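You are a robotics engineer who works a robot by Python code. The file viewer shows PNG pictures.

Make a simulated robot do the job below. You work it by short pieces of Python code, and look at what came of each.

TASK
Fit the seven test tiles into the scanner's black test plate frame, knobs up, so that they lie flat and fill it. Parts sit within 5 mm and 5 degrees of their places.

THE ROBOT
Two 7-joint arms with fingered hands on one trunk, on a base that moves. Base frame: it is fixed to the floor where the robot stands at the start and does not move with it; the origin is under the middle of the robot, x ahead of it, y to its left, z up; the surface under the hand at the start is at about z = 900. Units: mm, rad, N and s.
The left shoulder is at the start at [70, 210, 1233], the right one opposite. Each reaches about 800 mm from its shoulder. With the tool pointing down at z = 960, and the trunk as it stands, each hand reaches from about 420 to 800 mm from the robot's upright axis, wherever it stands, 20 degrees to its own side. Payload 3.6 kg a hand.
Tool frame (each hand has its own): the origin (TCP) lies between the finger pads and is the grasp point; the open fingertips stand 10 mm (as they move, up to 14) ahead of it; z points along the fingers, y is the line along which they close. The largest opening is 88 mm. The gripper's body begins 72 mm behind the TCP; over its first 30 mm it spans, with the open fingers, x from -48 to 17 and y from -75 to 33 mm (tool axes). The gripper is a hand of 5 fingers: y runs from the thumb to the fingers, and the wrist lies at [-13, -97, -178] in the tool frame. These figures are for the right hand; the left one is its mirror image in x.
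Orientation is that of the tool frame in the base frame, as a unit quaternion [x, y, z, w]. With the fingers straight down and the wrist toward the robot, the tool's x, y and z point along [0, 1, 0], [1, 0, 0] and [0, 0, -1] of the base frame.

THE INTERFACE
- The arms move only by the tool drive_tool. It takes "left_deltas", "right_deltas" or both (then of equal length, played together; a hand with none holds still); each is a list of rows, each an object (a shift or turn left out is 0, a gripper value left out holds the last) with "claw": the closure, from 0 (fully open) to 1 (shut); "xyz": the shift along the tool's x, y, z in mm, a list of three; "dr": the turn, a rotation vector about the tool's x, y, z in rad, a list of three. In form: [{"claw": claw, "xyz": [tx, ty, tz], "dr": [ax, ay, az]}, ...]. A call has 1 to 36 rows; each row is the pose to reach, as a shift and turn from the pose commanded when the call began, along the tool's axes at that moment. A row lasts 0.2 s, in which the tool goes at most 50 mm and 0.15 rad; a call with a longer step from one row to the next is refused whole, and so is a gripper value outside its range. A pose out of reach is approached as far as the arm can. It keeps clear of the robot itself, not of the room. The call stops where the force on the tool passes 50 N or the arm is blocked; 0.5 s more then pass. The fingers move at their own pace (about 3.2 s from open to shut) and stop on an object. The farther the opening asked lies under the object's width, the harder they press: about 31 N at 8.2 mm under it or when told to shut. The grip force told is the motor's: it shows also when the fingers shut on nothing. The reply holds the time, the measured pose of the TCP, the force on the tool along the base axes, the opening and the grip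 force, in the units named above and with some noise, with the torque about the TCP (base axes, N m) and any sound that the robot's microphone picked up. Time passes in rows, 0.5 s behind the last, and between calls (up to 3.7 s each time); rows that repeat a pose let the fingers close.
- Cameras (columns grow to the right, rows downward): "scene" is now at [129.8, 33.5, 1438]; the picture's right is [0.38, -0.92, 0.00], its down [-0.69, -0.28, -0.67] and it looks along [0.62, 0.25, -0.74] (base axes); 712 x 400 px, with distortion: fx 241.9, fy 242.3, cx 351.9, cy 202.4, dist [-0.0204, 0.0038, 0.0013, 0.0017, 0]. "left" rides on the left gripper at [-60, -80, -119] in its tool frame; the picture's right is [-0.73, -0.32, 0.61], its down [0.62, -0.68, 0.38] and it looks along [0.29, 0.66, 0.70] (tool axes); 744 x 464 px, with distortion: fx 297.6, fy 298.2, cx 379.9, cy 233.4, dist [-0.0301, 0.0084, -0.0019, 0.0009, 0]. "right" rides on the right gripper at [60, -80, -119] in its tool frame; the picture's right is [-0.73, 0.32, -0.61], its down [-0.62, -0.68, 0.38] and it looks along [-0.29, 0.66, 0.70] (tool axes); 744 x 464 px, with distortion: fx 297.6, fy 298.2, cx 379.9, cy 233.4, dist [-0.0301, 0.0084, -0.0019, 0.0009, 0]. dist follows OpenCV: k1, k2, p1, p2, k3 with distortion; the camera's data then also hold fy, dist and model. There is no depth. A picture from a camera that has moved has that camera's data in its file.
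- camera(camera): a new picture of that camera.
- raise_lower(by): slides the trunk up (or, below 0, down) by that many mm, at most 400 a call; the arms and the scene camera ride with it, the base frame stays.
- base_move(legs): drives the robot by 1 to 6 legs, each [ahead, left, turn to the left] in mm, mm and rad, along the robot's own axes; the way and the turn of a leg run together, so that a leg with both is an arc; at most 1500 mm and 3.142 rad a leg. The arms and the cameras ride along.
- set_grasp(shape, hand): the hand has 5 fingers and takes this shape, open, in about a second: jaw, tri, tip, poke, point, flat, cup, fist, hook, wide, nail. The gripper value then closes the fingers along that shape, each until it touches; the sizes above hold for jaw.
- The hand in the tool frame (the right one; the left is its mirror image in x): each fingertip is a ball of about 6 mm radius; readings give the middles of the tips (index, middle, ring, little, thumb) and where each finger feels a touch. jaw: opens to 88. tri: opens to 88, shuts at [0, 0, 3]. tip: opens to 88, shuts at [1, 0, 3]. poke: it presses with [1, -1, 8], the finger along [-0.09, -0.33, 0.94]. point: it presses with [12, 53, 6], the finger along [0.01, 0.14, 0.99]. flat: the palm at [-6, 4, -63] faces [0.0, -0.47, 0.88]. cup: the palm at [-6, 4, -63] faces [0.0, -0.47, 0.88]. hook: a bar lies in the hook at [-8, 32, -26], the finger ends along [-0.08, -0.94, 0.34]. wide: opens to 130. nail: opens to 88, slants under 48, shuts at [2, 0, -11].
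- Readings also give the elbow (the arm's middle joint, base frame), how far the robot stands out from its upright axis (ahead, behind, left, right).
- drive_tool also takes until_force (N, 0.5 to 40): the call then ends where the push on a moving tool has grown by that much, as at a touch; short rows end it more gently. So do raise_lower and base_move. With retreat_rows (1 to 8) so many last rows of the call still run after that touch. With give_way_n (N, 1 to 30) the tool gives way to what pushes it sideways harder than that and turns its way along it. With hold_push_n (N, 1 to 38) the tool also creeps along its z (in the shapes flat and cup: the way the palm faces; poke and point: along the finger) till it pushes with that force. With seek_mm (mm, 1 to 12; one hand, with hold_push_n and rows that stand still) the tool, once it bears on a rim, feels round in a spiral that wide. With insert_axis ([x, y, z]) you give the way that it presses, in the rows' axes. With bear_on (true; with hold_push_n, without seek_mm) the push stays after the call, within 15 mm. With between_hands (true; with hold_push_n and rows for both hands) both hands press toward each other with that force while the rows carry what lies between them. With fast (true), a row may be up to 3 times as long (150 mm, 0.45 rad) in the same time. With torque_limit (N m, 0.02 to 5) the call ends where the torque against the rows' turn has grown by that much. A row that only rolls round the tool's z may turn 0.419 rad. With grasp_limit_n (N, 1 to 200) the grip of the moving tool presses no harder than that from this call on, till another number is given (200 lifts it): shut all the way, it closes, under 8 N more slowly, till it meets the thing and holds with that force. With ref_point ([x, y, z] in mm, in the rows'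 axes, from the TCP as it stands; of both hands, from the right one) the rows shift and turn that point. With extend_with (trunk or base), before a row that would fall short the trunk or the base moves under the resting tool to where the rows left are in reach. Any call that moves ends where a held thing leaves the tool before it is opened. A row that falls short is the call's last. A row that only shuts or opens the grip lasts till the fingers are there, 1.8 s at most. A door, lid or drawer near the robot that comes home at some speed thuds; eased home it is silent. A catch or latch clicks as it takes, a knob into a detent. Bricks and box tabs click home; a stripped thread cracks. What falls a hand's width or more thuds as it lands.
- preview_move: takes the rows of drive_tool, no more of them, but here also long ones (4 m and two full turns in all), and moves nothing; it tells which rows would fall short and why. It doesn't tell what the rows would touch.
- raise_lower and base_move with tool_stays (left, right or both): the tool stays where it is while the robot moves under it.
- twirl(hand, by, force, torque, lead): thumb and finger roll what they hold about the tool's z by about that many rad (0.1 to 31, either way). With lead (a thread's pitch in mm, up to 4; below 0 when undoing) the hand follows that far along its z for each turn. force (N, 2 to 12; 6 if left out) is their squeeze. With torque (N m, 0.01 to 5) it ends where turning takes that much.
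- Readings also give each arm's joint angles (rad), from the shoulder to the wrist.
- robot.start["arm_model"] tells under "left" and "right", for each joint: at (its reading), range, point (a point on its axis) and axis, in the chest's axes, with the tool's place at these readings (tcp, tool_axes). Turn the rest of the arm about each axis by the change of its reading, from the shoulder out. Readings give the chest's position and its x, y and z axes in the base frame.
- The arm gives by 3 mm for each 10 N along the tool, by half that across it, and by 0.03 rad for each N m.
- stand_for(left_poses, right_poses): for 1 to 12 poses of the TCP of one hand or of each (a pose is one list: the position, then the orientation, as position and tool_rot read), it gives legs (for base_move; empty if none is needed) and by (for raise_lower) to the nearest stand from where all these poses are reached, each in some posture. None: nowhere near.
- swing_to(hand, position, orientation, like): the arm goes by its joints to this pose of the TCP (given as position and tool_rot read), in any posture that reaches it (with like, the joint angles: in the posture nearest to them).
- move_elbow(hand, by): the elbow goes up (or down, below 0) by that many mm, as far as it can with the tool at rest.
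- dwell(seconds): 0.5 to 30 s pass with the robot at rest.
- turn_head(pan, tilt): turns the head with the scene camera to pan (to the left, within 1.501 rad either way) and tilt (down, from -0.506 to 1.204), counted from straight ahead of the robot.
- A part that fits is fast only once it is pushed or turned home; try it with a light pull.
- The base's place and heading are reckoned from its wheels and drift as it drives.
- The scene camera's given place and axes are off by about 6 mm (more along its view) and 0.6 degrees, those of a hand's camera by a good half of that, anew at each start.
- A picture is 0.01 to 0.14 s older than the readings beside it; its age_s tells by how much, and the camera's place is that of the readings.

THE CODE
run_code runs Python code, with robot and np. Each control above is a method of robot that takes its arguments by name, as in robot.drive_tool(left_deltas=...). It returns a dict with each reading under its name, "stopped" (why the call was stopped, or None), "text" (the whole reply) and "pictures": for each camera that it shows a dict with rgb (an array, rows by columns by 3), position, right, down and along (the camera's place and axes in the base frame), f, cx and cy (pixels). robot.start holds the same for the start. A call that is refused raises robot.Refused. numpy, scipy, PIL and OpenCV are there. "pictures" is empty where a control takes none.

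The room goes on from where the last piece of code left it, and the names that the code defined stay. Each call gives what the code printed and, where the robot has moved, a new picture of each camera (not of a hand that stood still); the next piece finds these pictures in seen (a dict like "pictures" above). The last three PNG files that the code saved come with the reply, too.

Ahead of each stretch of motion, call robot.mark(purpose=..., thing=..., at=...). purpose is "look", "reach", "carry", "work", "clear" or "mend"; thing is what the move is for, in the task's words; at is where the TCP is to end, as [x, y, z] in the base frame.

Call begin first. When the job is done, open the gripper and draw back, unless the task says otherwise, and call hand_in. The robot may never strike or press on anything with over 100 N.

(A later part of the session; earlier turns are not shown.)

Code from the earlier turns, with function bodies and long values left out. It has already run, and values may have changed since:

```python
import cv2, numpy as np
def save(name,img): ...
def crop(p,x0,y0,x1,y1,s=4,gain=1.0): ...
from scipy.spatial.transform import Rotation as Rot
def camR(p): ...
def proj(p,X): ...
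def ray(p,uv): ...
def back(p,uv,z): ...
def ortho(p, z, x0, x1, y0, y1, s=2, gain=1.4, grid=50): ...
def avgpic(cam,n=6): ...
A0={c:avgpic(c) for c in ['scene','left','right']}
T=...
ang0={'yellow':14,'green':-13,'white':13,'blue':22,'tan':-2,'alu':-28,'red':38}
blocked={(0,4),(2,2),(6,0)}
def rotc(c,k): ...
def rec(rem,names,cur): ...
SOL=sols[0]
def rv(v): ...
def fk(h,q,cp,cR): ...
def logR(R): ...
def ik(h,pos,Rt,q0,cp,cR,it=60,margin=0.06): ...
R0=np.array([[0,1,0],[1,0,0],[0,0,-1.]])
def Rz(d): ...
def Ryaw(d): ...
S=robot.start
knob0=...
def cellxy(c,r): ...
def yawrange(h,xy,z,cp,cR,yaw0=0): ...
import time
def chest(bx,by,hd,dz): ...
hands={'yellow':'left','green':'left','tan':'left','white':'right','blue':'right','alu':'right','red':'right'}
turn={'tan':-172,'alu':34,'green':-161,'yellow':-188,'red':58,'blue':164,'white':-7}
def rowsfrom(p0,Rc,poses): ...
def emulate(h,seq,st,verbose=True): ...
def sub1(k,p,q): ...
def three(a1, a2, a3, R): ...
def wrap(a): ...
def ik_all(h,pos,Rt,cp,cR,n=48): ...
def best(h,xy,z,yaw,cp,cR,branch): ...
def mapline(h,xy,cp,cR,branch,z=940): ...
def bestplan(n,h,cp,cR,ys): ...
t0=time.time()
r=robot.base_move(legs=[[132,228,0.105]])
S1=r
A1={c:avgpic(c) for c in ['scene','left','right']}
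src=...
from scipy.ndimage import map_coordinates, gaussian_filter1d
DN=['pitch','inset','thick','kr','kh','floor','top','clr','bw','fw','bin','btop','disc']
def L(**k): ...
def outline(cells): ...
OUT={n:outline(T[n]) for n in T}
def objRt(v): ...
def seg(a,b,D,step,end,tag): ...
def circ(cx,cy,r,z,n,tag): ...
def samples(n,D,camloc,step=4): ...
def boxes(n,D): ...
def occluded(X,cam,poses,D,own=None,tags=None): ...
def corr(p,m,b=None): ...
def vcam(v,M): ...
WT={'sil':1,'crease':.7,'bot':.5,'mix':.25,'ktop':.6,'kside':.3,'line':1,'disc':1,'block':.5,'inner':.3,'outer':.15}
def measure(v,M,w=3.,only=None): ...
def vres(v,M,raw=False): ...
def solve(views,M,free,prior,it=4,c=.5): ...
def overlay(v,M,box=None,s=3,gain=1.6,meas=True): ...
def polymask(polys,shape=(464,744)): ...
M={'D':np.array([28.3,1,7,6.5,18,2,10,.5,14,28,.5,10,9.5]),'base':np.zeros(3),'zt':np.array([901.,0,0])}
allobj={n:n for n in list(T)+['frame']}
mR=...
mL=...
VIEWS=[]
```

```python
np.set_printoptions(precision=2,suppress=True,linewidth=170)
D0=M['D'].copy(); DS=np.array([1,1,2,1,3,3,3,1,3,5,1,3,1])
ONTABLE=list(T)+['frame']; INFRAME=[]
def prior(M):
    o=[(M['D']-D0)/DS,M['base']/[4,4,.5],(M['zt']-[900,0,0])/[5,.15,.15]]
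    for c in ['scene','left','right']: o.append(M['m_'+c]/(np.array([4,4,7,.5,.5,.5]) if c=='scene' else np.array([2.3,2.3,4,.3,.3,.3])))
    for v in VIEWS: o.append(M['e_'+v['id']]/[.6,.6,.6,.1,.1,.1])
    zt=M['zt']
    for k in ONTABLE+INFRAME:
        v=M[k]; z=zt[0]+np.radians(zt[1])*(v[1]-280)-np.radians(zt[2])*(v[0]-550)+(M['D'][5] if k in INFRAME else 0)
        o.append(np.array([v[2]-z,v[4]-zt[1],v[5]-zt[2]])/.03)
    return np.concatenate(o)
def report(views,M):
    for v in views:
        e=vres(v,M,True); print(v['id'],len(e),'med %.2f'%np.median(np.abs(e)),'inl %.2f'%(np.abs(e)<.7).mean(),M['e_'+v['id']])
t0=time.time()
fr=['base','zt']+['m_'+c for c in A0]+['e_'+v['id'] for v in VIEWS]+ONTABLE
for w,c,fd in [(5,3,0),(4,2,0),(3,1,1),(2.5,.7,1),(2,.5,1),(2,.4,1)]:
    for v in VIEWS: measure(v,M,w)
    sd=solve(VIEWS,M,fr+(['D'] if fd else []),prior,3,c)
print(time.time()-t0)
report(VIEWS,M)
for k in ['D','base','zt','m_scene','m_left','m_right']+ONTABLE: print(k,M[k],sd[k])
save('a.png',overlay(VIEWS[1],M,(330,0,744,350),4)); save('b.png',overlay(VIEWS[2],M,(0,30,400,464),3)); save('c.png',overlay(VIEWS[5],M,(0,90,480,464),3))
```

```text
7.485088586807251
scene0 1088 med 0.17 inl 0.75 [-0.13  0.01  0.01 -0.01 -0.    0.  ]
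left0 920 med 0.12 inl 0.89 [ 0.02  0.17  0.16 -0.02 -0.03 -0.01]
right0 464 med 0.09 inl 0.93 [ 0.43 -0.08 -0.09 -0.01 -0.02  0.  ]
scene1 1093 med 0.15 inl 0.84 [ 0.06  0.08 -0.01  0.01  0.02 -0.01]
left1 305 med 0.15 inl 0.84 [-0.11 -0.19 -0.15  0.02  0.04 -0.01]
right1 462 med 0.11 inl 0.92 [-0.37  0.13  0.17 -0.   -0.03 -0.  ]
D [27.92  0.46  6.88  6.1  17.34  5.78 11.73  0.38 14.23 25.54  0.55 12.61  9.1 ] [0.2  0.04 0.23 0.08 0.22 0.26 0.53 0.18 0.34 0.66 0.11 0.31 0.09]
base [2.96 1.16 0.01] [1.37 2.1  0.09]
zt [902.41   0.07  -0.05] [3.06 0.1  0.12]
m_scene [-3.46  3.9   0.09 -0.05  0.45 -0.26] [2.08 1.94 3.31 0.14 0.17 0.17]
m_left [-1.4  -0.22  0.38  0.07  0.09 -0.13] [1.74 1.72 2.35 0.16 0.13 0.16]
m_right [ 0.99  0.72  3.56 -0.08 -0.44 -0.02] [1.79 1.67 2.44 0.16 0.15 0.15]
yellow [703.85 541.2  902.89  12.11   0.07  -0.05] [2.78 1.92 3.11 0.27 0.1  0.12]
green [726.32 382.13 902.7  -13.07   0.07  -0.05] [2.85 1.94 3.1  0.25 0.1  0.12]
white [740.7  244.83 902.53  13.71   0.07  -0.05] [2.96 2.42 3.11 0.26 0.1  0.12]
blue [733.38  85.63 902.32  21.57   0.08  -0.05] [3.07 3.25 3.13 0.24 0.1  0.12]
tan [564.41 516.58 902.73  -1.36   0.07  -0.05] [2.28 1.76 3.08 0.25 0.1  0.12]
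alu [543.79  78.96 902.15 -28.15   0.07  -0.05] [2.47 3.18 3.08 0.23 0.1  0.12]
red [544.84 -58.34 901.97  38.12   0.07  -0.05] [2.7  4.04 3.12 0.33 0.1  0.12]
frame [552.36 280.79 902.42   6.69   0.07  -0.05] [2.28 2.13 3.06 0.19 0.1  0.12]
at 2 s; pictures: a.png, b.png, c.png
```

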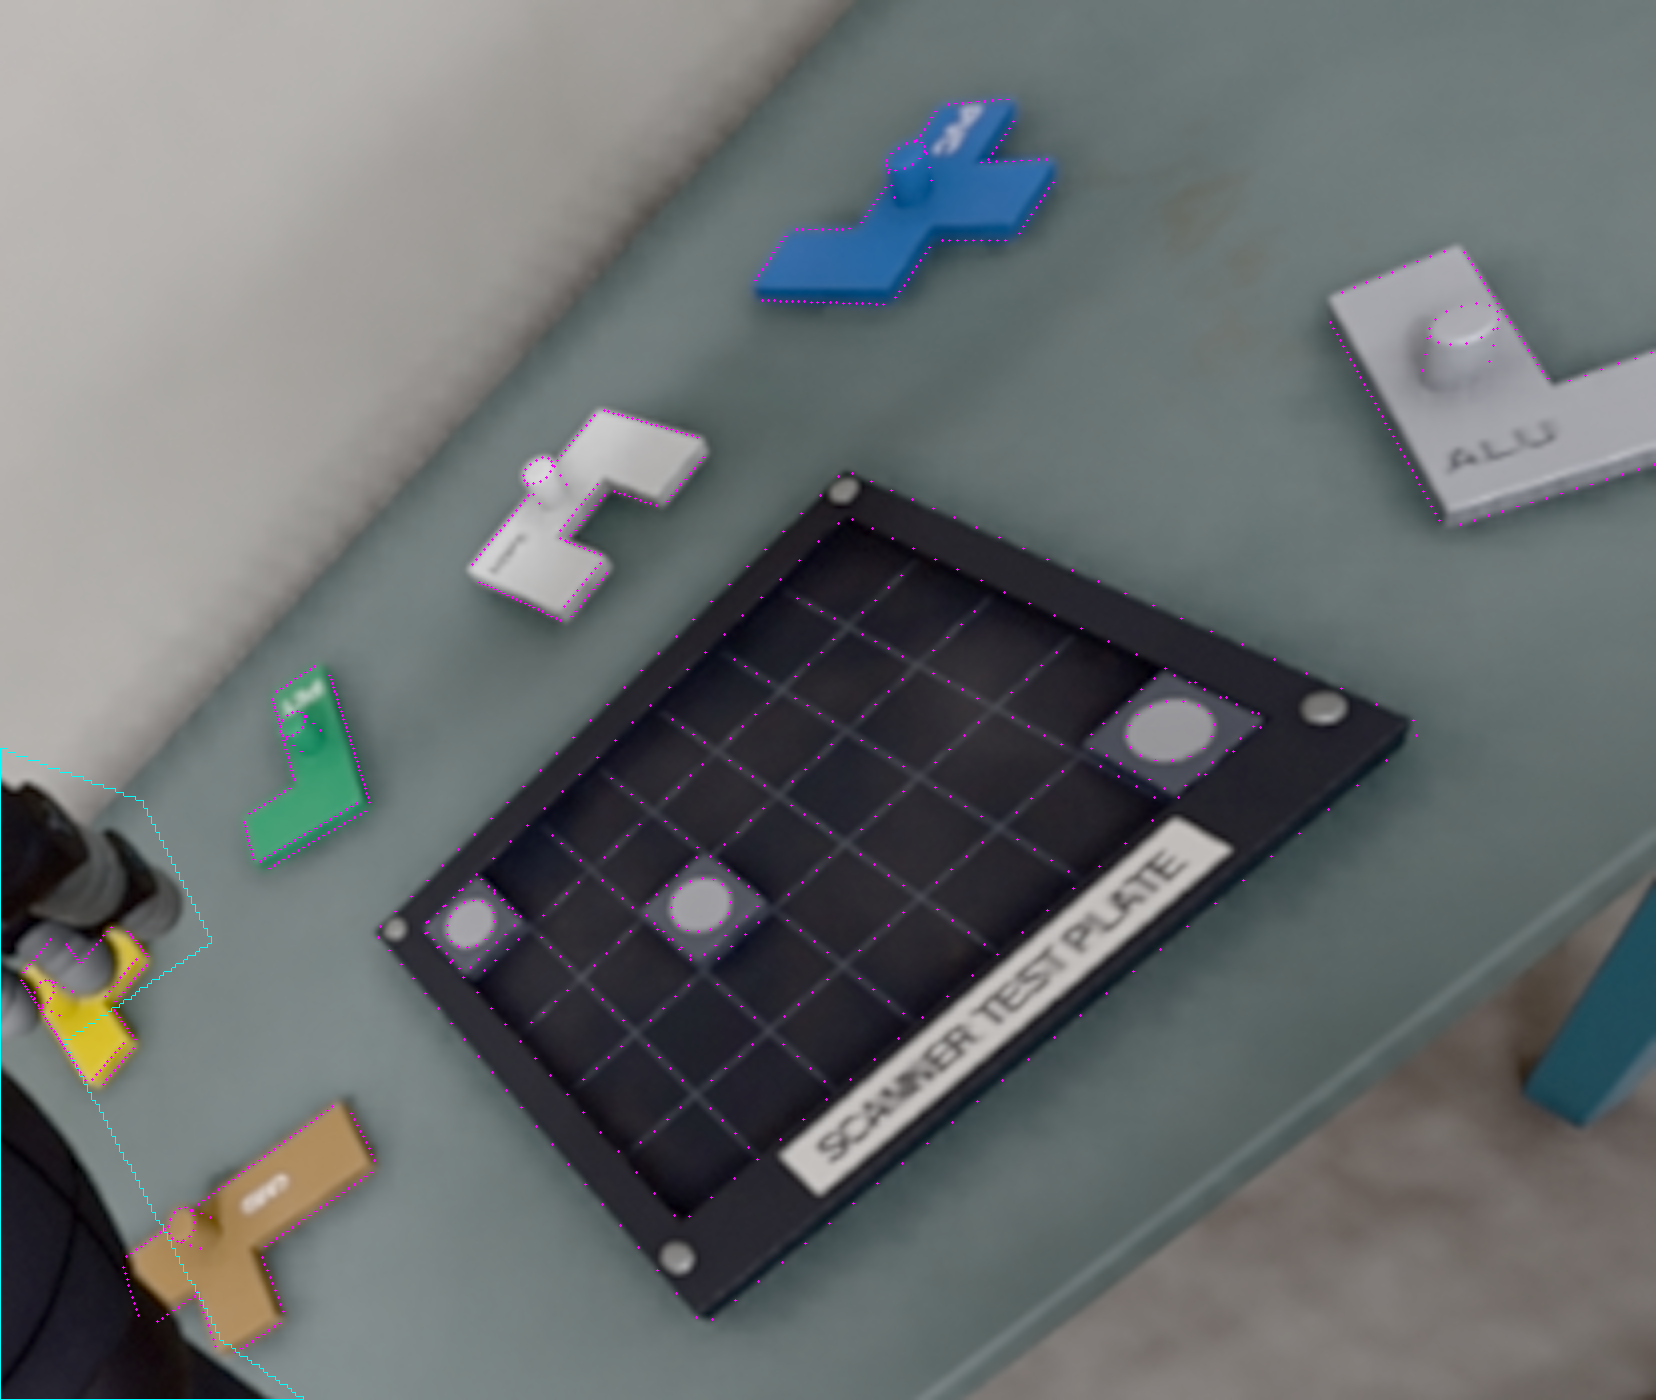

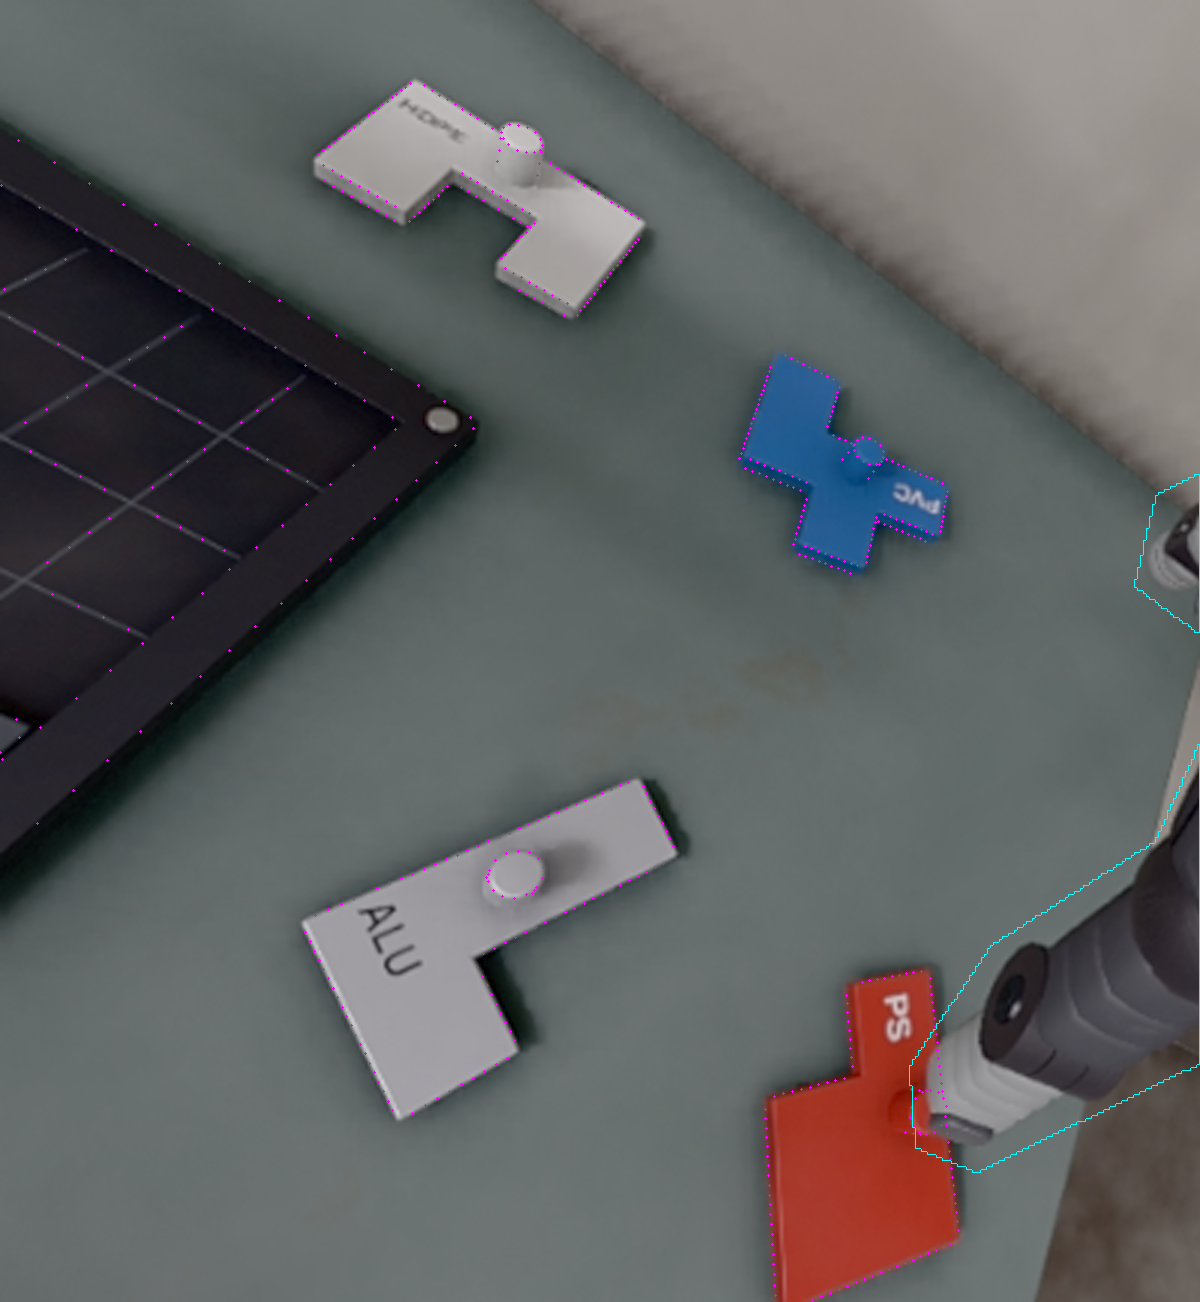

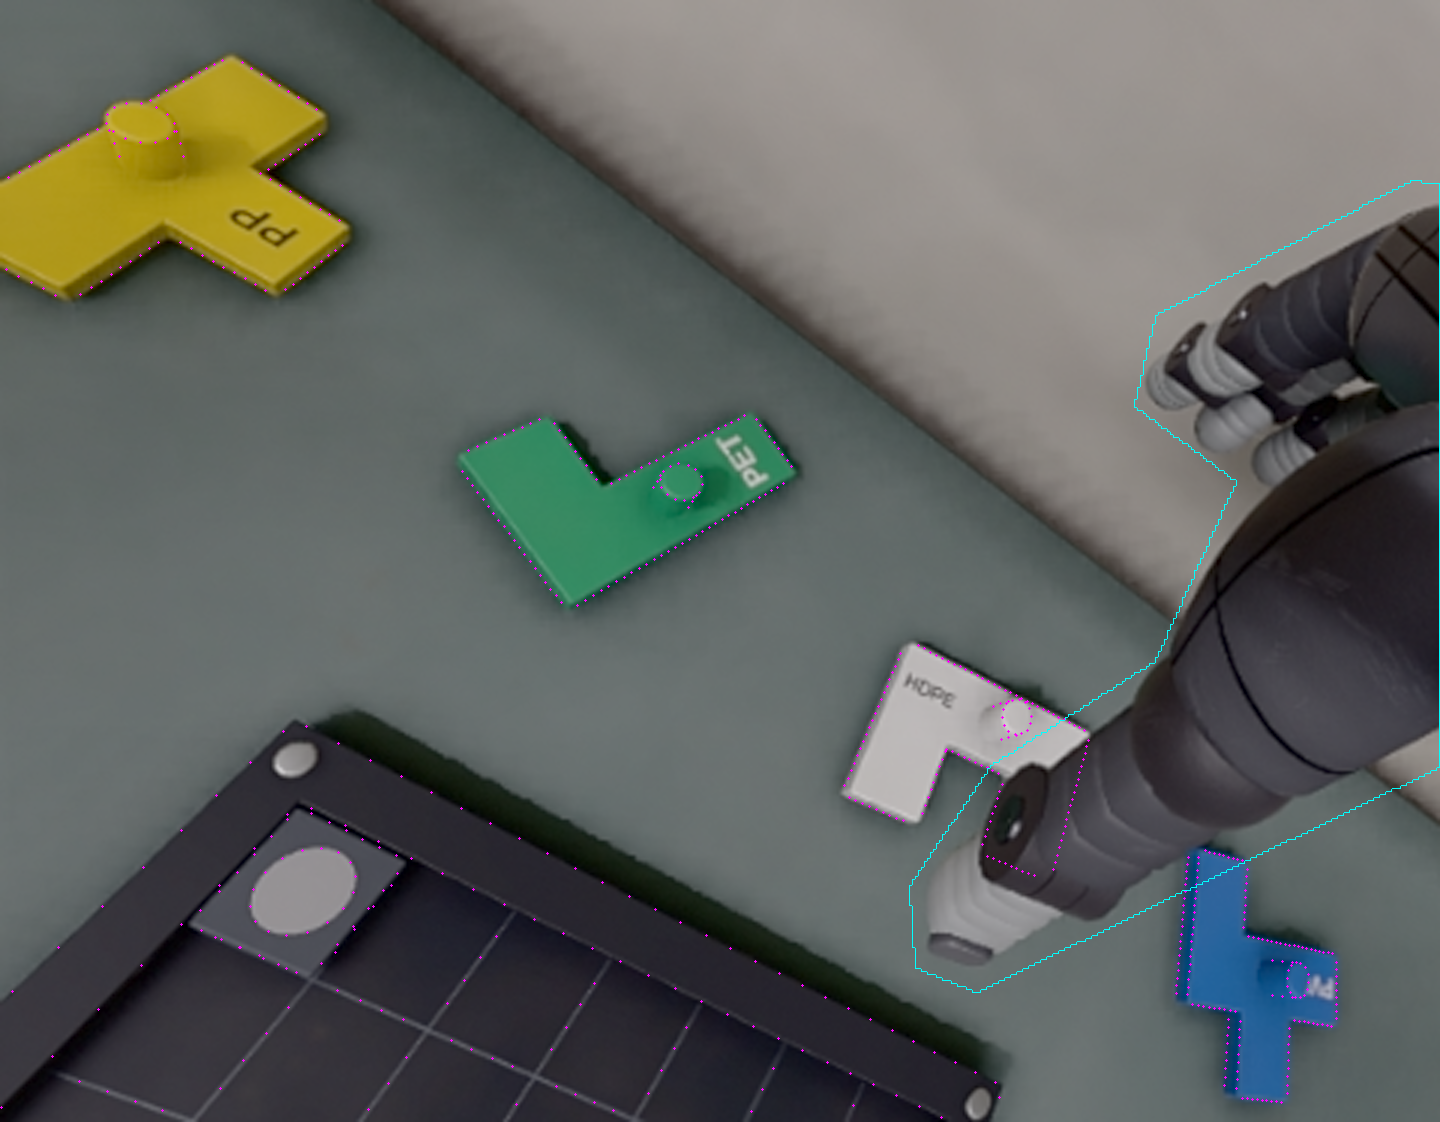

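```python
LAST=S1
def ch(r=None):
    r=r or LAST; return np.array(r['chest position']),np.array(r['chest axes']).T
def walld(P):
    P=np.atleast_2d(P); return (np.array([812,300])-P[:,:2])@np.array([np.cos(np.radians(6.2)),np.sin(np.radians(6.2))])
def handpts(h):
    s=1 if h=='right' else -1
    return np.array([[x*s,y,z] for x,y,z in [(20,62,9),(-48,62,9),(0,-57,9),(20,62,-30),(-48,55,-40),(17,33,-100),(-48,33,-100),(85,-80,-119),(70,-105,-125),(70,-60,-140),(60,-80,-95)]])
def checkswing(h,q1,verbose=False):
    q0=np.array(LAST[h+'_joint angles']); cp,cR=ch(); wm=zm=1e9; dev=0; ln=0
    pa=fk(h,q0,cp,cR)[0]; pb=fk(h,q1,cp,cR)[0]; pl_=pa
    for t in np.linspace(0,1,21):
        p,R,pts,_=fk(h,q0+(q1-q0)*t,cp,cR); H=handpts(h)@R.T+p
        wm=min(wm,walld(H).min(),walld(pts).min()-60); zm=min(zm,H[:,2].min(),pts[:,2].min()-70)
        u=(pb-pa)/np.linalg.norm(pb-pa); dev=max(dev,np.linalg.norm(np.cross(p-pa,u))); ln+=np.linalg.norm(p-pl_); pl_=p
        if verbose: print(round(t,2),p.round(0),R[:,2],pts[3].round(0))
    return round(wm),round(zm),round(dev),round(ln)
cp,cR=ch()
for y in [40,60]:
    for mg,q,e in ik_all('right',np.r_[M['alu'][:2],985],Ryaw(y),cp,cR,36):
        if q[5]<0 and mg>.1: print(y,round(mg,2),q,e.round(0),checkswing('right',q))
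```

```text
40 0.13 [-0.77  2.12  0.34  2.39  0.74 -0.49  1.13] [ 376. -206. 1336.] (64, 976, 164, 640)
40 0.13 [-0.92  1.98  0.54  2.39  0.87 -0.61  0.91] [ 364. -227. 1296.] (64, 976, 178, 712)
40 0.13 [ 1.91  1.29 -2.23  2.39  0.94 -0.74  0.75] [ 351. -241. 1253.] (64, 976, 97, 512)
40 0.13 [ 1.32  1.34 -1.58  2.39  0.98 -0.88  0.62] [ 338. -246. 1209.] (64, 976, 129, 620)
40 0.13 [ 0.71  1.29 -0.93  2.39  0.99 -1.01  0.51] [ 326. -243. 1164.] (64, 976, 161, 737)
40 0.13 [ 0.39  1.17 -0.55  2.39  0.98 -1.15  0.4 ] [ 316. -233. 1120.] (64, 976, 185, 832)
40 0.13 [ 0.24  1.03 -0.34  2.39  0.96 -1.29  0.3 ] [ 306. -215. 1078.] (64, 976, 207, 913)
40 0.13 [-0.66  2.43  0.11  2.39  0.15 -0.34  1.89] [ 400. -145. 1401.] (64, 976, 156, 581)
40 0.13 [-0.7   2.27  0.21  2.39  0.51 -0.39  1.45] [ 389. -179. 1371.] (64, 976, 156, 590)
60 0.24 [-0.78  2.09  0.36  2.27  1.44 -0.33  0.14] [ 372. -212. 1328.] (64, 976, 190, 719)
60 0.2 [-0.95  1.95  0.59  2.27  1.43 -0.49  0.09] [ 360. -231. 1289.] (64, 976, 205, 787)
60 0.24 [ 1.84  1.3  -2.14  2.27  1.4  -0.65  0.04] [ 348. -242. 1247.] (64, 976, 106, 585)
60 0.24 [ 1.22  1.34 -1.45  2.27  1.37 -0.81 -0.  ] [ 337. -246. 1204.] (64, 976, 136, 686)
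60 0.24 [ 0.67  1.27 -0.84  2.27  1.33 -0.96 -0.05] [ 327. -242. 1160.] (64, 976, 163, 792)
60 0.24 [ 0.4   1.15 -0.5   2.27  1.29 -1.12 -0.1 ] [ 318. -231. 1117.] (64, 976, 185, 878)
60 0.14 [ 0.27  1.01 -0.31  2.27  1.24 -1.27 -0.15] [ 311. -212. 1077.] (64, 976, 206, 953)
60 0.18 [-0.67  2.39  0.11  2.27  0.22 -0.02  1.5 ] [ 397. -155. 1393.] (64, 976, 145, 569)
60 0.24 [-0.71  2.23  0.21  2.27  1.42 -0.17  0.24] [ 385. -187. 1363.] (64, 976, 181, 663)
at 2 s; pictures: none, as the robot has not moved
```

```python
def quat(R): return Rot.from_matrix(R).as_quat().tolist()
tgt=np.r_[M['alu'][:2],985]
c=[x for x in ik_all('right',tgt,Ryaw(50),cp,cR,144) if x[1][5]<0 and x[0]>.1 and x[1][0]>0]
mg,q,e=min(c,key=lambda x:abs(x[1][0]-1.85)); print(mg,q,e,checkswing('right',q,True))
robot.mark(purpose='reach',thing='ALU test tile',at=[*M['alu'][:2].round(1).tolist(),922])
r=robot.swing_to(hand='right',position=tgt.tolist(),orientation=quat(Ryaw(50)),like=q.tolist()); LAST=r
print(tgt); print(r['text'])
```

```text
0.0 [ 685.  303. 1101.] [-0. -0. -1.] [ 503.    7. 1335.]
0.05 [ 661.  307. 1087.] [-0.16  0.17 -0.97] [ 502.   -9. 1333.]
0.1 [ 638.  312. 1081.] [-0.29  0.34 -0.9 ] [ 500.  -24. 1330.]
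0.15 [ 618.  318. 1082.] [-0.38  0.51 -0.77] [ 498.  -40. 1328.]
0.2 [ 602.  324. 1088.] [-0.42  0.67 -0.62] [ 494.  -55. 1324.]
0.25 [ 592.  328. 1099.] [-0.4   0.81 -0.44] [ 490.  -70. 1321.]
0.3 [ 589.  330. 1113.] [-0.32  0.91 -0.26] [ 485.  -85. 1318.]
0.35 [ 591.  329. 1127.] [-0.18  0.98 -0.1 ] [ 479.  -99. 1314.]
0.4 [ 599.  323. 1139.] [-0.01  1.    0.03] [ 473. -113. 1310.]
0.45 [ 611.  313. 1149.] [0.19 0.98 0.12] [ 466. -127. 1306.]
0.5 [ 626.  299. 1154.] [0.39 0.91 0.15] [ 458. -141. 1301.]
0.55 [ 641.  280. 1153.] [0.58 0.8  0.12] [ 450. -153. 1297.]
0.6 [ 654.  257. 1147.] [0.74 0.67 0.04] [ 440. -166. 1292.]
0.65 [ 664.  232. 1135.] [ 0.85  0.53 -0.08] [ 431. -177. 1287.]
0.7 [ 669.  205. 1117.] [ 0.89  0.38 -0.24] [ 420. -189. 1282.]
0.75 [ 666.  178. 1095.] [ 0.87  0.24 -0.42] [ 409. -199. 1277.]
0.8 [ 657.  152. 1071.] [ 0.79  0.13 -0.6 ] [ 398. -209. 1272.]
0.85 [ 639.  128. 1046.] [ 0.65  0.04 -0.76] [ 386. -219. 1267.]
0.9 [ 614.  107. 1022.] [ 0.46 -0.01 -0.89] [ 373. -227. 1261.]
0.95 [ 581.   91. 1001.] [ 0.24 -0.02 -0.97] [ 361. -235. 1256.]
1.0 [544.  79. 985.] [ 0.  0. -1.] [ 347. -242. 1251.]
0.17936633181798456 [ 1.89  1.3  -2.2   2.33  1.16 -0.67  0.41] [ 347.18 -242.46 1250.82] (64, 976, 99, 539)
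[543.79  78.96 985.  ]
time: 6.7
left_position: [507.0, 656.5, 1144.3]
left_tool_rot: [0.67, 0.742, -0.001, 0.0]
left_contact_force: [0.6, -0.5, -0.2]
left_torque: [0.02, -0.04, 0.02]
left_grip_width: 87.9
left_grip_force: 0.1
left_shape: jaw
left_fingertips: [[-6.1, 48.9, 1.9], [9.5, 49.6, 2.6], [23.2, 50.1, -0.1], [35.7, 48.4, -16.2], [-0.4, -50.2, 1.2]]
left_joint angles: [0.33, 2.061, -0.291, 2.187, 1.648, -0.798, 0.592]
left_elbow: [126.6, 722.4, 1370.6]
right_position: [544.7, 79.4, 984.8]
right_tool_rot: [0.342, 0.94, -0.002, 0.0]
right_contact_force: [0.3, 0.2, 0.4]
right_torque: [0.0, -0.04, -0.04]
right_grip_width: 87.8
right_grip_force: 0.1
right_shape: jaw
right_fingertips: [[5.1, 49.1, 2.2], [-9.4, 50.6, 3.0], [-24.1, 49.7, 0.2], [-35.4, 47.8, -15.2], [-0.5, -50.2, 0.2]]
right_joint angles: [1.826, 1.316, -2.119, 2.346, 1.154, -0.702, 0.405]
right_elbow: [346.1, -243.9, 1243.3]
trunk travel left (down, up): [-769.0, 171.0]
robot x, y, heading: [124.7, 237.6, 0.096]
stands out: [488.0, 267.0, 561.0, 570.0]
chest position: [125.8, 237.3, 1231.4]
chest axes: [[0.9948, 0.1017, -0.0015], [-0.1017, 0.9948, -0.0002], [0.0015, 0.0004, 1.0]]
head pan, tilt: [0.391, 0.838]
at 7 s; pictures: scene, right
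```

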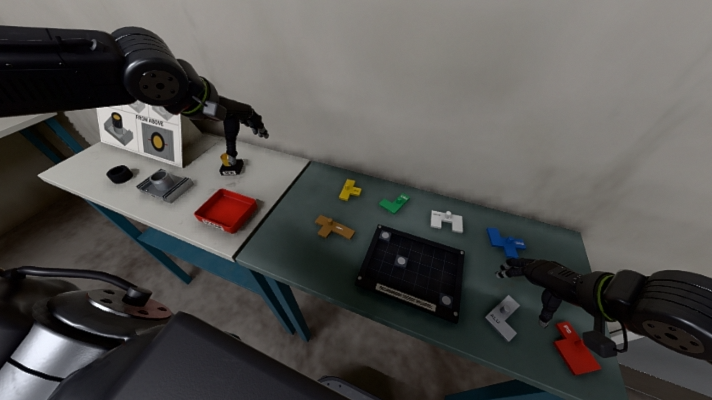

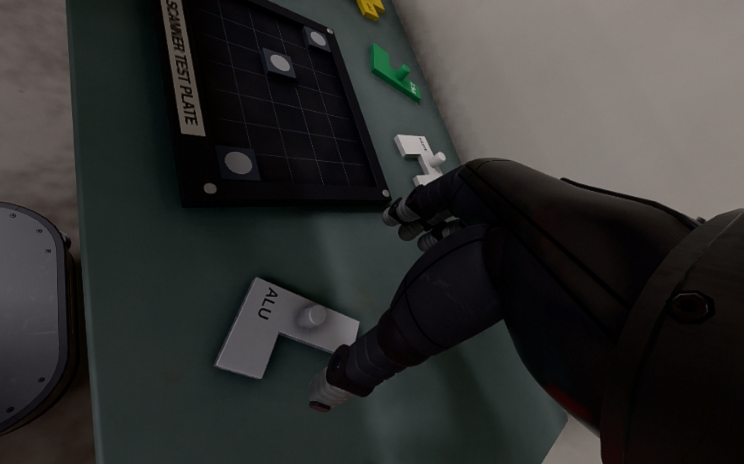

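```python
def addview(cam,mask,objs=None,n=4,keep=True):
    v=dict(id=cam+str(len([k for k in M if k.startswith('e_')])),cam=cam,pic=avgpic(cam,n),objs=dict(objs or allobj),mask=mask,w=.6 if cam=='scene' else 1,r=LAST)
    M['e_'+v['id']]=np.zeros(6)
    if keep: VIEWS.append(v)
    return v
def fitcam(v,sched=((6,3),(4,2),(3,1),(2,.5))):
    k='e_'+v['id']
    for w,c in sched:
        measure(v,M,w); solve([v],M,[k],lambda M:M[k]/[3,3,3,.5,.5,.5],3,c)
def bundle(sched=((2.5,.7),(2,.4))):
    fr=['D','base','zt']+['m_'+c for c in A0]+['e_'+v['id'] for v in VIEWS]+ONTABLE+INFRAME
    for w,c in sched:
        for v in VIEWS: measure(v,M,w)
        sd=solve(VIEWS,M,fr,prior,3,c)
    return sd
def show(sd,keys=None):
    for k in keys or ['D','base','zt','m_scene','m_left','m_right']+ONTABLE+INFRAME: print(k,M[k],sd[k])
v=addview('right',mR); fitcam(v); report([v],M)
sd=bundle(); report(VIEWS,M); show(sd)
def tool(h,r=None):
    r=r or LAST; return np.array(r[h+'_position']),Rot.from_quat(r[h+'_tool_rot']).as_matrix()
p,R=tool('right'); print('cam in tool',R.T@(v['pic']['position']-p),camR(v['pic'])@R)
for hh,AA,SS in [('right',A0,S),('right',A1,S1),('left',A0,S),('left',A1,S1)]:
    p_,R_=tool(hh,SS); print(R_.T@(AA[hh]['position']-p_),(camR(AA[hh])@R_).round(4).tolist())
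im=overlay(v,M,(150,0,500,440),3)
for u in proj(vcam(v,M),np.array(LAST['right_fingertips'])@R.T+p): cv2.circle(im,tuple(int(a) for a in (u-[150,0]+.5)*3),4,(0,255,0),-1)
save('a.png',im)
```

```text
right6 697 med 0.16 inl 0.94 [ 0.92 -2.17  3.25 -0.11  0.17 -0.03]
scene0 1088 med 0.17 inl 0.75 [-0.13 -0.03 -0.02  0.    0.    0.01]
left0 931 med 0.12 inl 0.89 [-0.12  0.13  0.1  -0.   -0.03 -0.01]
right0 463 med 0.09 inl 0.93 [ 0.79 -0.18 -0.46  0.02 -0.05  0.  ]
scene1 1094 med 0.15 inl 0.84 [ 0.08  0.12  0.01 -0.01  0.02 -0.01]
left1 305 med 0.16 inl 0.84 [ 0.04 -0.2  -0.09  0.01  0.05  0.  ]
right1 461 med 0.12 inl 0.92 [-0.38  0.2  -0.03  0.02 -0.06 -0.02]
right6 696 med 0.14 inl 0.94 [-0.25  0.09  0.61 -0.06  0.07  0.02]
D [28.04  0.45  6.94  6.15 17.52  5.9  12.01  0.36 14.29 25.69  0.61 12.84  9.11] [0.08 0.04 0.18 0.07 0.16 0.21 0.39 0.17 0.3  0.63 0.1  0.23 0.05]
base [ 2.26 -0.27  0.04] [1.   1.28 0.08]
zt [900.56   0.04   0.02] [1.96 0.08 0.1 ]
m_scene [-2.24  4.01 -1.72 -0.14  0.49 -0.21] [1.83 1.76 2.46 0.13 0.15 0.14]
m_left [-1.17 -0.97  0.41  0.05  0.21 -0.07] [1.66 1.64 2.14 0.14 0.12 0.13]
m_right [ 2.39  1.7   5.11 -0.22 -0.43 -0.02] [1.38 1.18 1.79 0.11 0.12 0.12]
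yellow [704.71 539.65 900.69  12.04   0.04   0.02] [1.65 1.52 2.03 0.24 0.09 0.1 ]
green [727.08 379.87 900.56 -13.14   0.04   0.02] [1.37 1.22 2.02 0.22 0.09 0.1 ]
white [741.44 241.98 900.46  13.67   0.04   0.02] [1.19 1.07 2.04 0.22 0.09 0.1 ]
blue [733.95  82.02 900.35  21.53   0.04   0.02] [1.09 1.06 2.06 0.21 0.09 0.1 ]
tan [564.68 515.09 900.72  -1.44   0.04   0.02] [1.68 1.49 1.99 0.22 0.09 0.1 ]
alu [543.52  75.42 900.41 -28.24   0.04   0.02] [1.23 1.16 1.99 0.18 0.09 0.1 ]
red [544.45 -62.49 900.32  38.09   0.04   0.02] [1.26 1.3  2.03 0.3  0.09 0.1 ]
frame [552.3  278.26 900.56   6.63   0.04   0.03] [1.36 1.18 1.96 0.15 0.09 0.1 ]
cam in tool [  60.05  -81.62 -119.68] [[-0.73  0.32 -0.61]
 [-0.62 -0.68  0.38]
 [-0.29  0.66  0.7 ]]
[  60.43  -79.17 -118.27] [[-0.7259, 0.3225, -0.6076], [-0.6235, -0.6814, 0.3832], [-0.2904, 0.657, 0.6957]]
[  59.29  -79.28 -119.92] [[-0.7247, 0.3247, -0.6078], [-0.6254, -0.6801, 0.3825], [-0.2892, 0.6573, 0.6959]]
[ -61.27  -79.37 -117.9 ] [[-0.7249, -0.3235, 0.6081], [0.625, -0.6802, 0.3831], [0.2897, 0.6578, 0.6953]]
[ -61.1   -79.35 -118.9 ] [[-0.7272, -0.3229, 0.6057], [0.6228, -0.6814, 0.3845], [0.2886, 0.6568, 0.6966]]
at 7 s; pictures: a.png
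```

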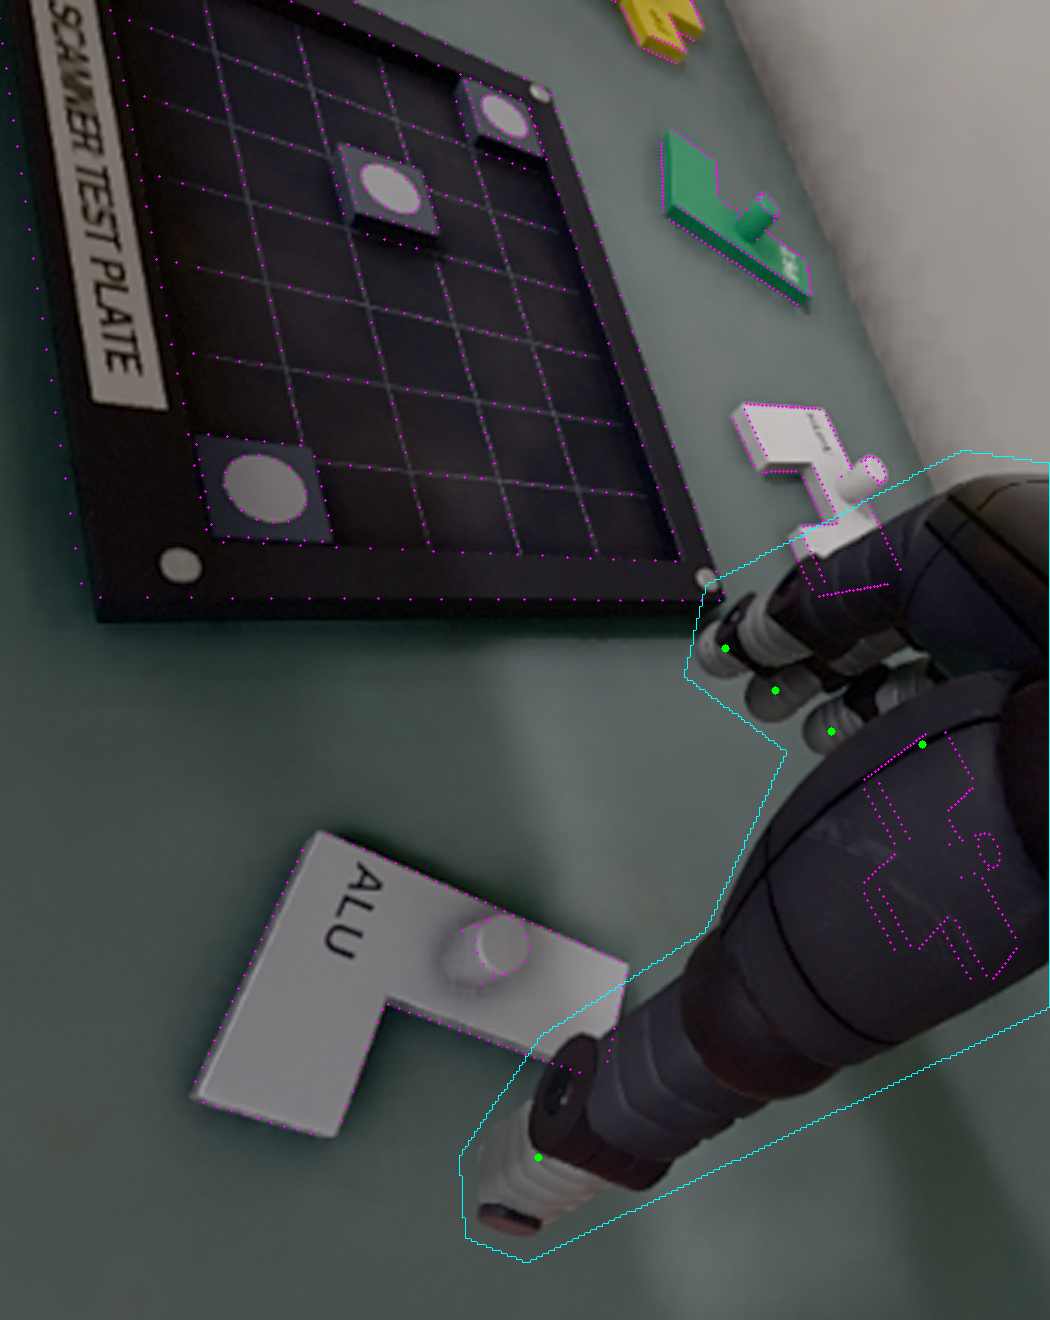

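```python
def orth(A): u,s,vt=np.linalg.svd(A); return u@vt
CM={'right':(np.array([60,-80,-119.]),orth(np.array([[-0.7257,0.3234,-0.6073],[-0.6242,-0.6808,0.3833],[-0.2895,0.6572,0.6959]]))),
    'left':(np.array([-60,-80,-119.]),orth(np.array([[-0.7257,-0.3234,0.6073],[0.6242,-0.6808,0.3833],[0.2895,0.6572,0.6959]])))}
def toolc(h,pic):
    R=camR(pic).T@CM[h][1]; return pic['position']-R@CM[h][0],R
def ypr(R):
    A=R@R0.T; y=np.degrees(np.arctan2(A[1,0]-A[0,1],A[0,0]+A[1,1])); return np.r_[y,np.degrees(logR(A@Rz(-y)))[:2]]
CMD={'right':(tgt.copy(),Ryaw(50))}
def brief(r,h):
    s='t=%.1f stopped=%s pos=%s F=%s Tq=%s w=%s gf=%s'%(r['time'],r['stopped'],r[h+'_position'],r[h+'_contact_force'],r[h+'_torque'],r[h+'_grip_width'],r[h+'_grip_force'])
    if h in r['pictures']:
        p,R=toolc(h,r['pictures'][h]); s+='\n  camtool %s %s cmd %s %s'%(p,ypr(R),CMD[h][0],ypr(CMD[h][1]))
    s+='\n  q=%s tips=%s'%(r[h+'_joint angles'],r[h+'_fingertips'])
    for k in r:
        if k not in S and k!='pictures': s+='\n  %s: %s'%(k,r[k])
    print(s)
def mkrows(h,poses,claws=None):
    rows=rowsfrom(*CMD[h],poses)
    if claws is not None:
        for w,c in zip(rows,np.broadcast_to(claws,len(rows))): w['claw']=float(c)
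    return rows
def drive(h,poses,claws=None,**kw):
    global LAST
    r=robot.drive_tool(**{h+'_deltas':mkrows(h,poses,claws)},**kw); LAST=r
    CMD[h]=(np.array(poses[-1][0],float),poses[-1][1]); brief(r,h); return r
def ease(n,a=.3):
    t=(np.arange(n)+.5)/n; v=np.minimum(1,np.minimum(t,1-t)/a); return np.cumsum(v)/v.sum()
def line(a,b,n,e=True):
    w=logR(b[1]@a[1].T); return [(a[0]+(np.asarray(b[0])-a[0])*t,rv(w*t)@a[1]) for t in (ease(n) if e else np.arange(1,n+1)/n)]
def prev(h,poses):
    r=robot.preview_move(**{h+'_deltas':mkrows(h,poses)}); print(r['text'].split('\n')[0]); return r
def target(n,M=M):
    f=M['frame']; R,t=objRt(f); c,r=SOL[n][1]; p=M['D'][0]
    return np.r_[R@np.array([(c-3)*p,(r-2)*p,M['D'][5]])+t,f[3]+90*SOL[n][0],f[4],f[5]]
print(toolc('right',v['pic'])[0],ypr(toolc('right',v['pic'])[1]))
GX={'right':np.array([-1.5,-.5,0]),'left':np.array([1.5,-.5,0])}
Rg=Ryaw(50); pg=np.r_[M['alu'][:2],937]-Rg@GX['right']
tp=target('alu')
prev('right',[(pg,Rg),(pg-[0,0,17],Rg),(pg+[0,0,30],Rg),(np.r_[tp[:2],960],Ryaw(85)),(np.r_[tp[:2],926],Ryaw(85))])
r=drive('right',line(CMD['right'],(pg,Rg),9),0.66)
```

```text
[543.67  78.15 985.52] [49.91 -0.16  0.07]
every row is in reach
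t=8.9 stopped=None pos=[542.8, 77.0, 938.2] F=[-0.6, -0.3, -1.0] Tq=[0.03, 0.01, -0.01] w=30.5 gf=0.0
  q=[1.684, 1.281, -2.145, 2.29, 0.969, -0.604, 0.485] tips=[[5.4, 21.1, 2.3], [-8.9, 20.5, 2.6], [-22.8, 21.9, -0.1], [-35.8, 22.7, -10.5], [0.1, -21.3, 2.1]]
  right joints allow a turn about the tool's z of: [2.094, -0.175]
at 9 s; pictures: scene, right
```

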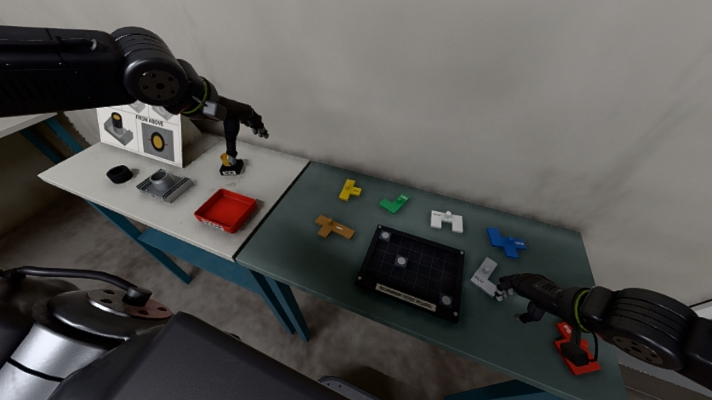

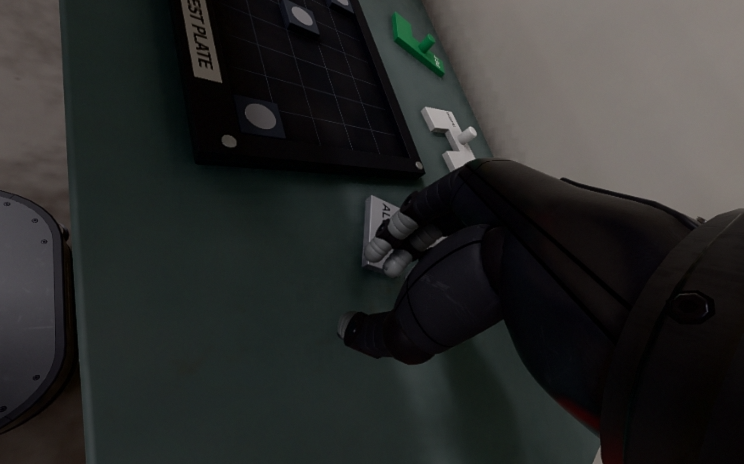

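```python
print(r['text'])
for v in VIEWS: v['objs']['alu']='alu_old'
M['alu_old']=M['alu'].copy(); ONTABLE.append('alu_old')
o2={k:k for k in allobj if k!='alu'}
mR2=polymask([[(330,315),(385,305),(400,285),(360,265),(365,235),(410,185),(470,150),(744,190),(744,464),(590,464),(500,335),(415,372),(335,352)]])
vr=addview('right',mR2,o2); fitcam(vr)
vs=addview('scene',polymask([[(490,280),(510,268),(712,280),(712,400),(550,385),(545,325),(490,305)]],(400,712)),o2); fitcam(vs)
report([vr,vs],M)
p,R=toolc('right',vr['pic']); print(p,ypr(R),CMD['right'][0])
save('a.png',np.hstack([ortho(vcam(vr,M),907.5,480,680,-50,200,3),ortho(vcam(vs,M),907.5,480,680,-50,200,3)]))
save('b.png',overlay(vr,M,(300,150,480,380),5,2)); save('c.png',overlay(vs,M,(300,160,620,390),5,1.5))
```

```text
time: 8.9
left_position: [507.1, 656.5, 1144.3]
left_tool_rot: [0.67, 0.742, -0.001, 0.0]
left_contact_force: [-0.1, -0.7, -0.6]
left_torque: [0.02, -0.03, 0.0]
left_grip_width: 87.9
left_grip_force: 0.2
left_shape: jaw
left_fingertips: [[-6.1, 48.9, 1.9], [9.5, 49.6, 2.6], [23.2, 50.1, -0.1], [35.7, 48.4, -16.2], [-0.4, -50.2, 1.2]]
left_joint angles: [0.33, 2.061, -0.291, 2.187, 1.648, -0.798, 0.592]
left_elbow: [126.6, 722.4, 1370.6]
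right_position: [542.8, 77.0, 938.2]
right_tool_rot: [0.342, 0.94, -0.002, 0.0]
right_contact_force: [-0.6, -0.3, -1.0]
right_torque: [0.03, 0.01, -0.01]
right_grip_width: 30.5
right_grip_force: 0.0
right_shape: jaw
right_fingertips: [[5.4, 21.1, 2.3], [-8.9, 20.5, 2.6], [-22.8, 21.9, -0.1], [-35.8, 22.7, -10.5], [0.1, -21.3, 2.1]]
right_joint angles: [1.684, 1.281, -2.145, 2.29, 0.969, -0.604, 0.485]
right_elbow: [354.1, -241.3, 1227.2]
right joints allow a turn about the tool's z of: [2.094, -0.175]
trunk travel left (down, up): [-769.0, 171.0]
robot x, y, heading: [124.7, 237.6, 0.096]
stands out: [488.0, 267.0, 561.0, 568.0]
chest position: [125.8, 237.3, 1231.4]
chest axes: [[0.9948, 0.1017, -0.0016], [-0.1017, 0.9948, -0.0002], [0.0016, 0.0004, 1.0]]
head pan, tilt: [0.391, 0.838]
right7 513 med 0.16 inl 0.92 [ 0.84 -0.19 -1.14  0.06  0.04  0.05]
scene8 928 med 0.16 inl 0.81 [-0.1  -0.36 -0.17 -0.05  0.02 -0.01]
[543.21  75.88 936.38] [49.87 -0.29  0.06] [542.69  76.77 937.  ]
at 9 s; pictures: a.png, b.png, c.png
```

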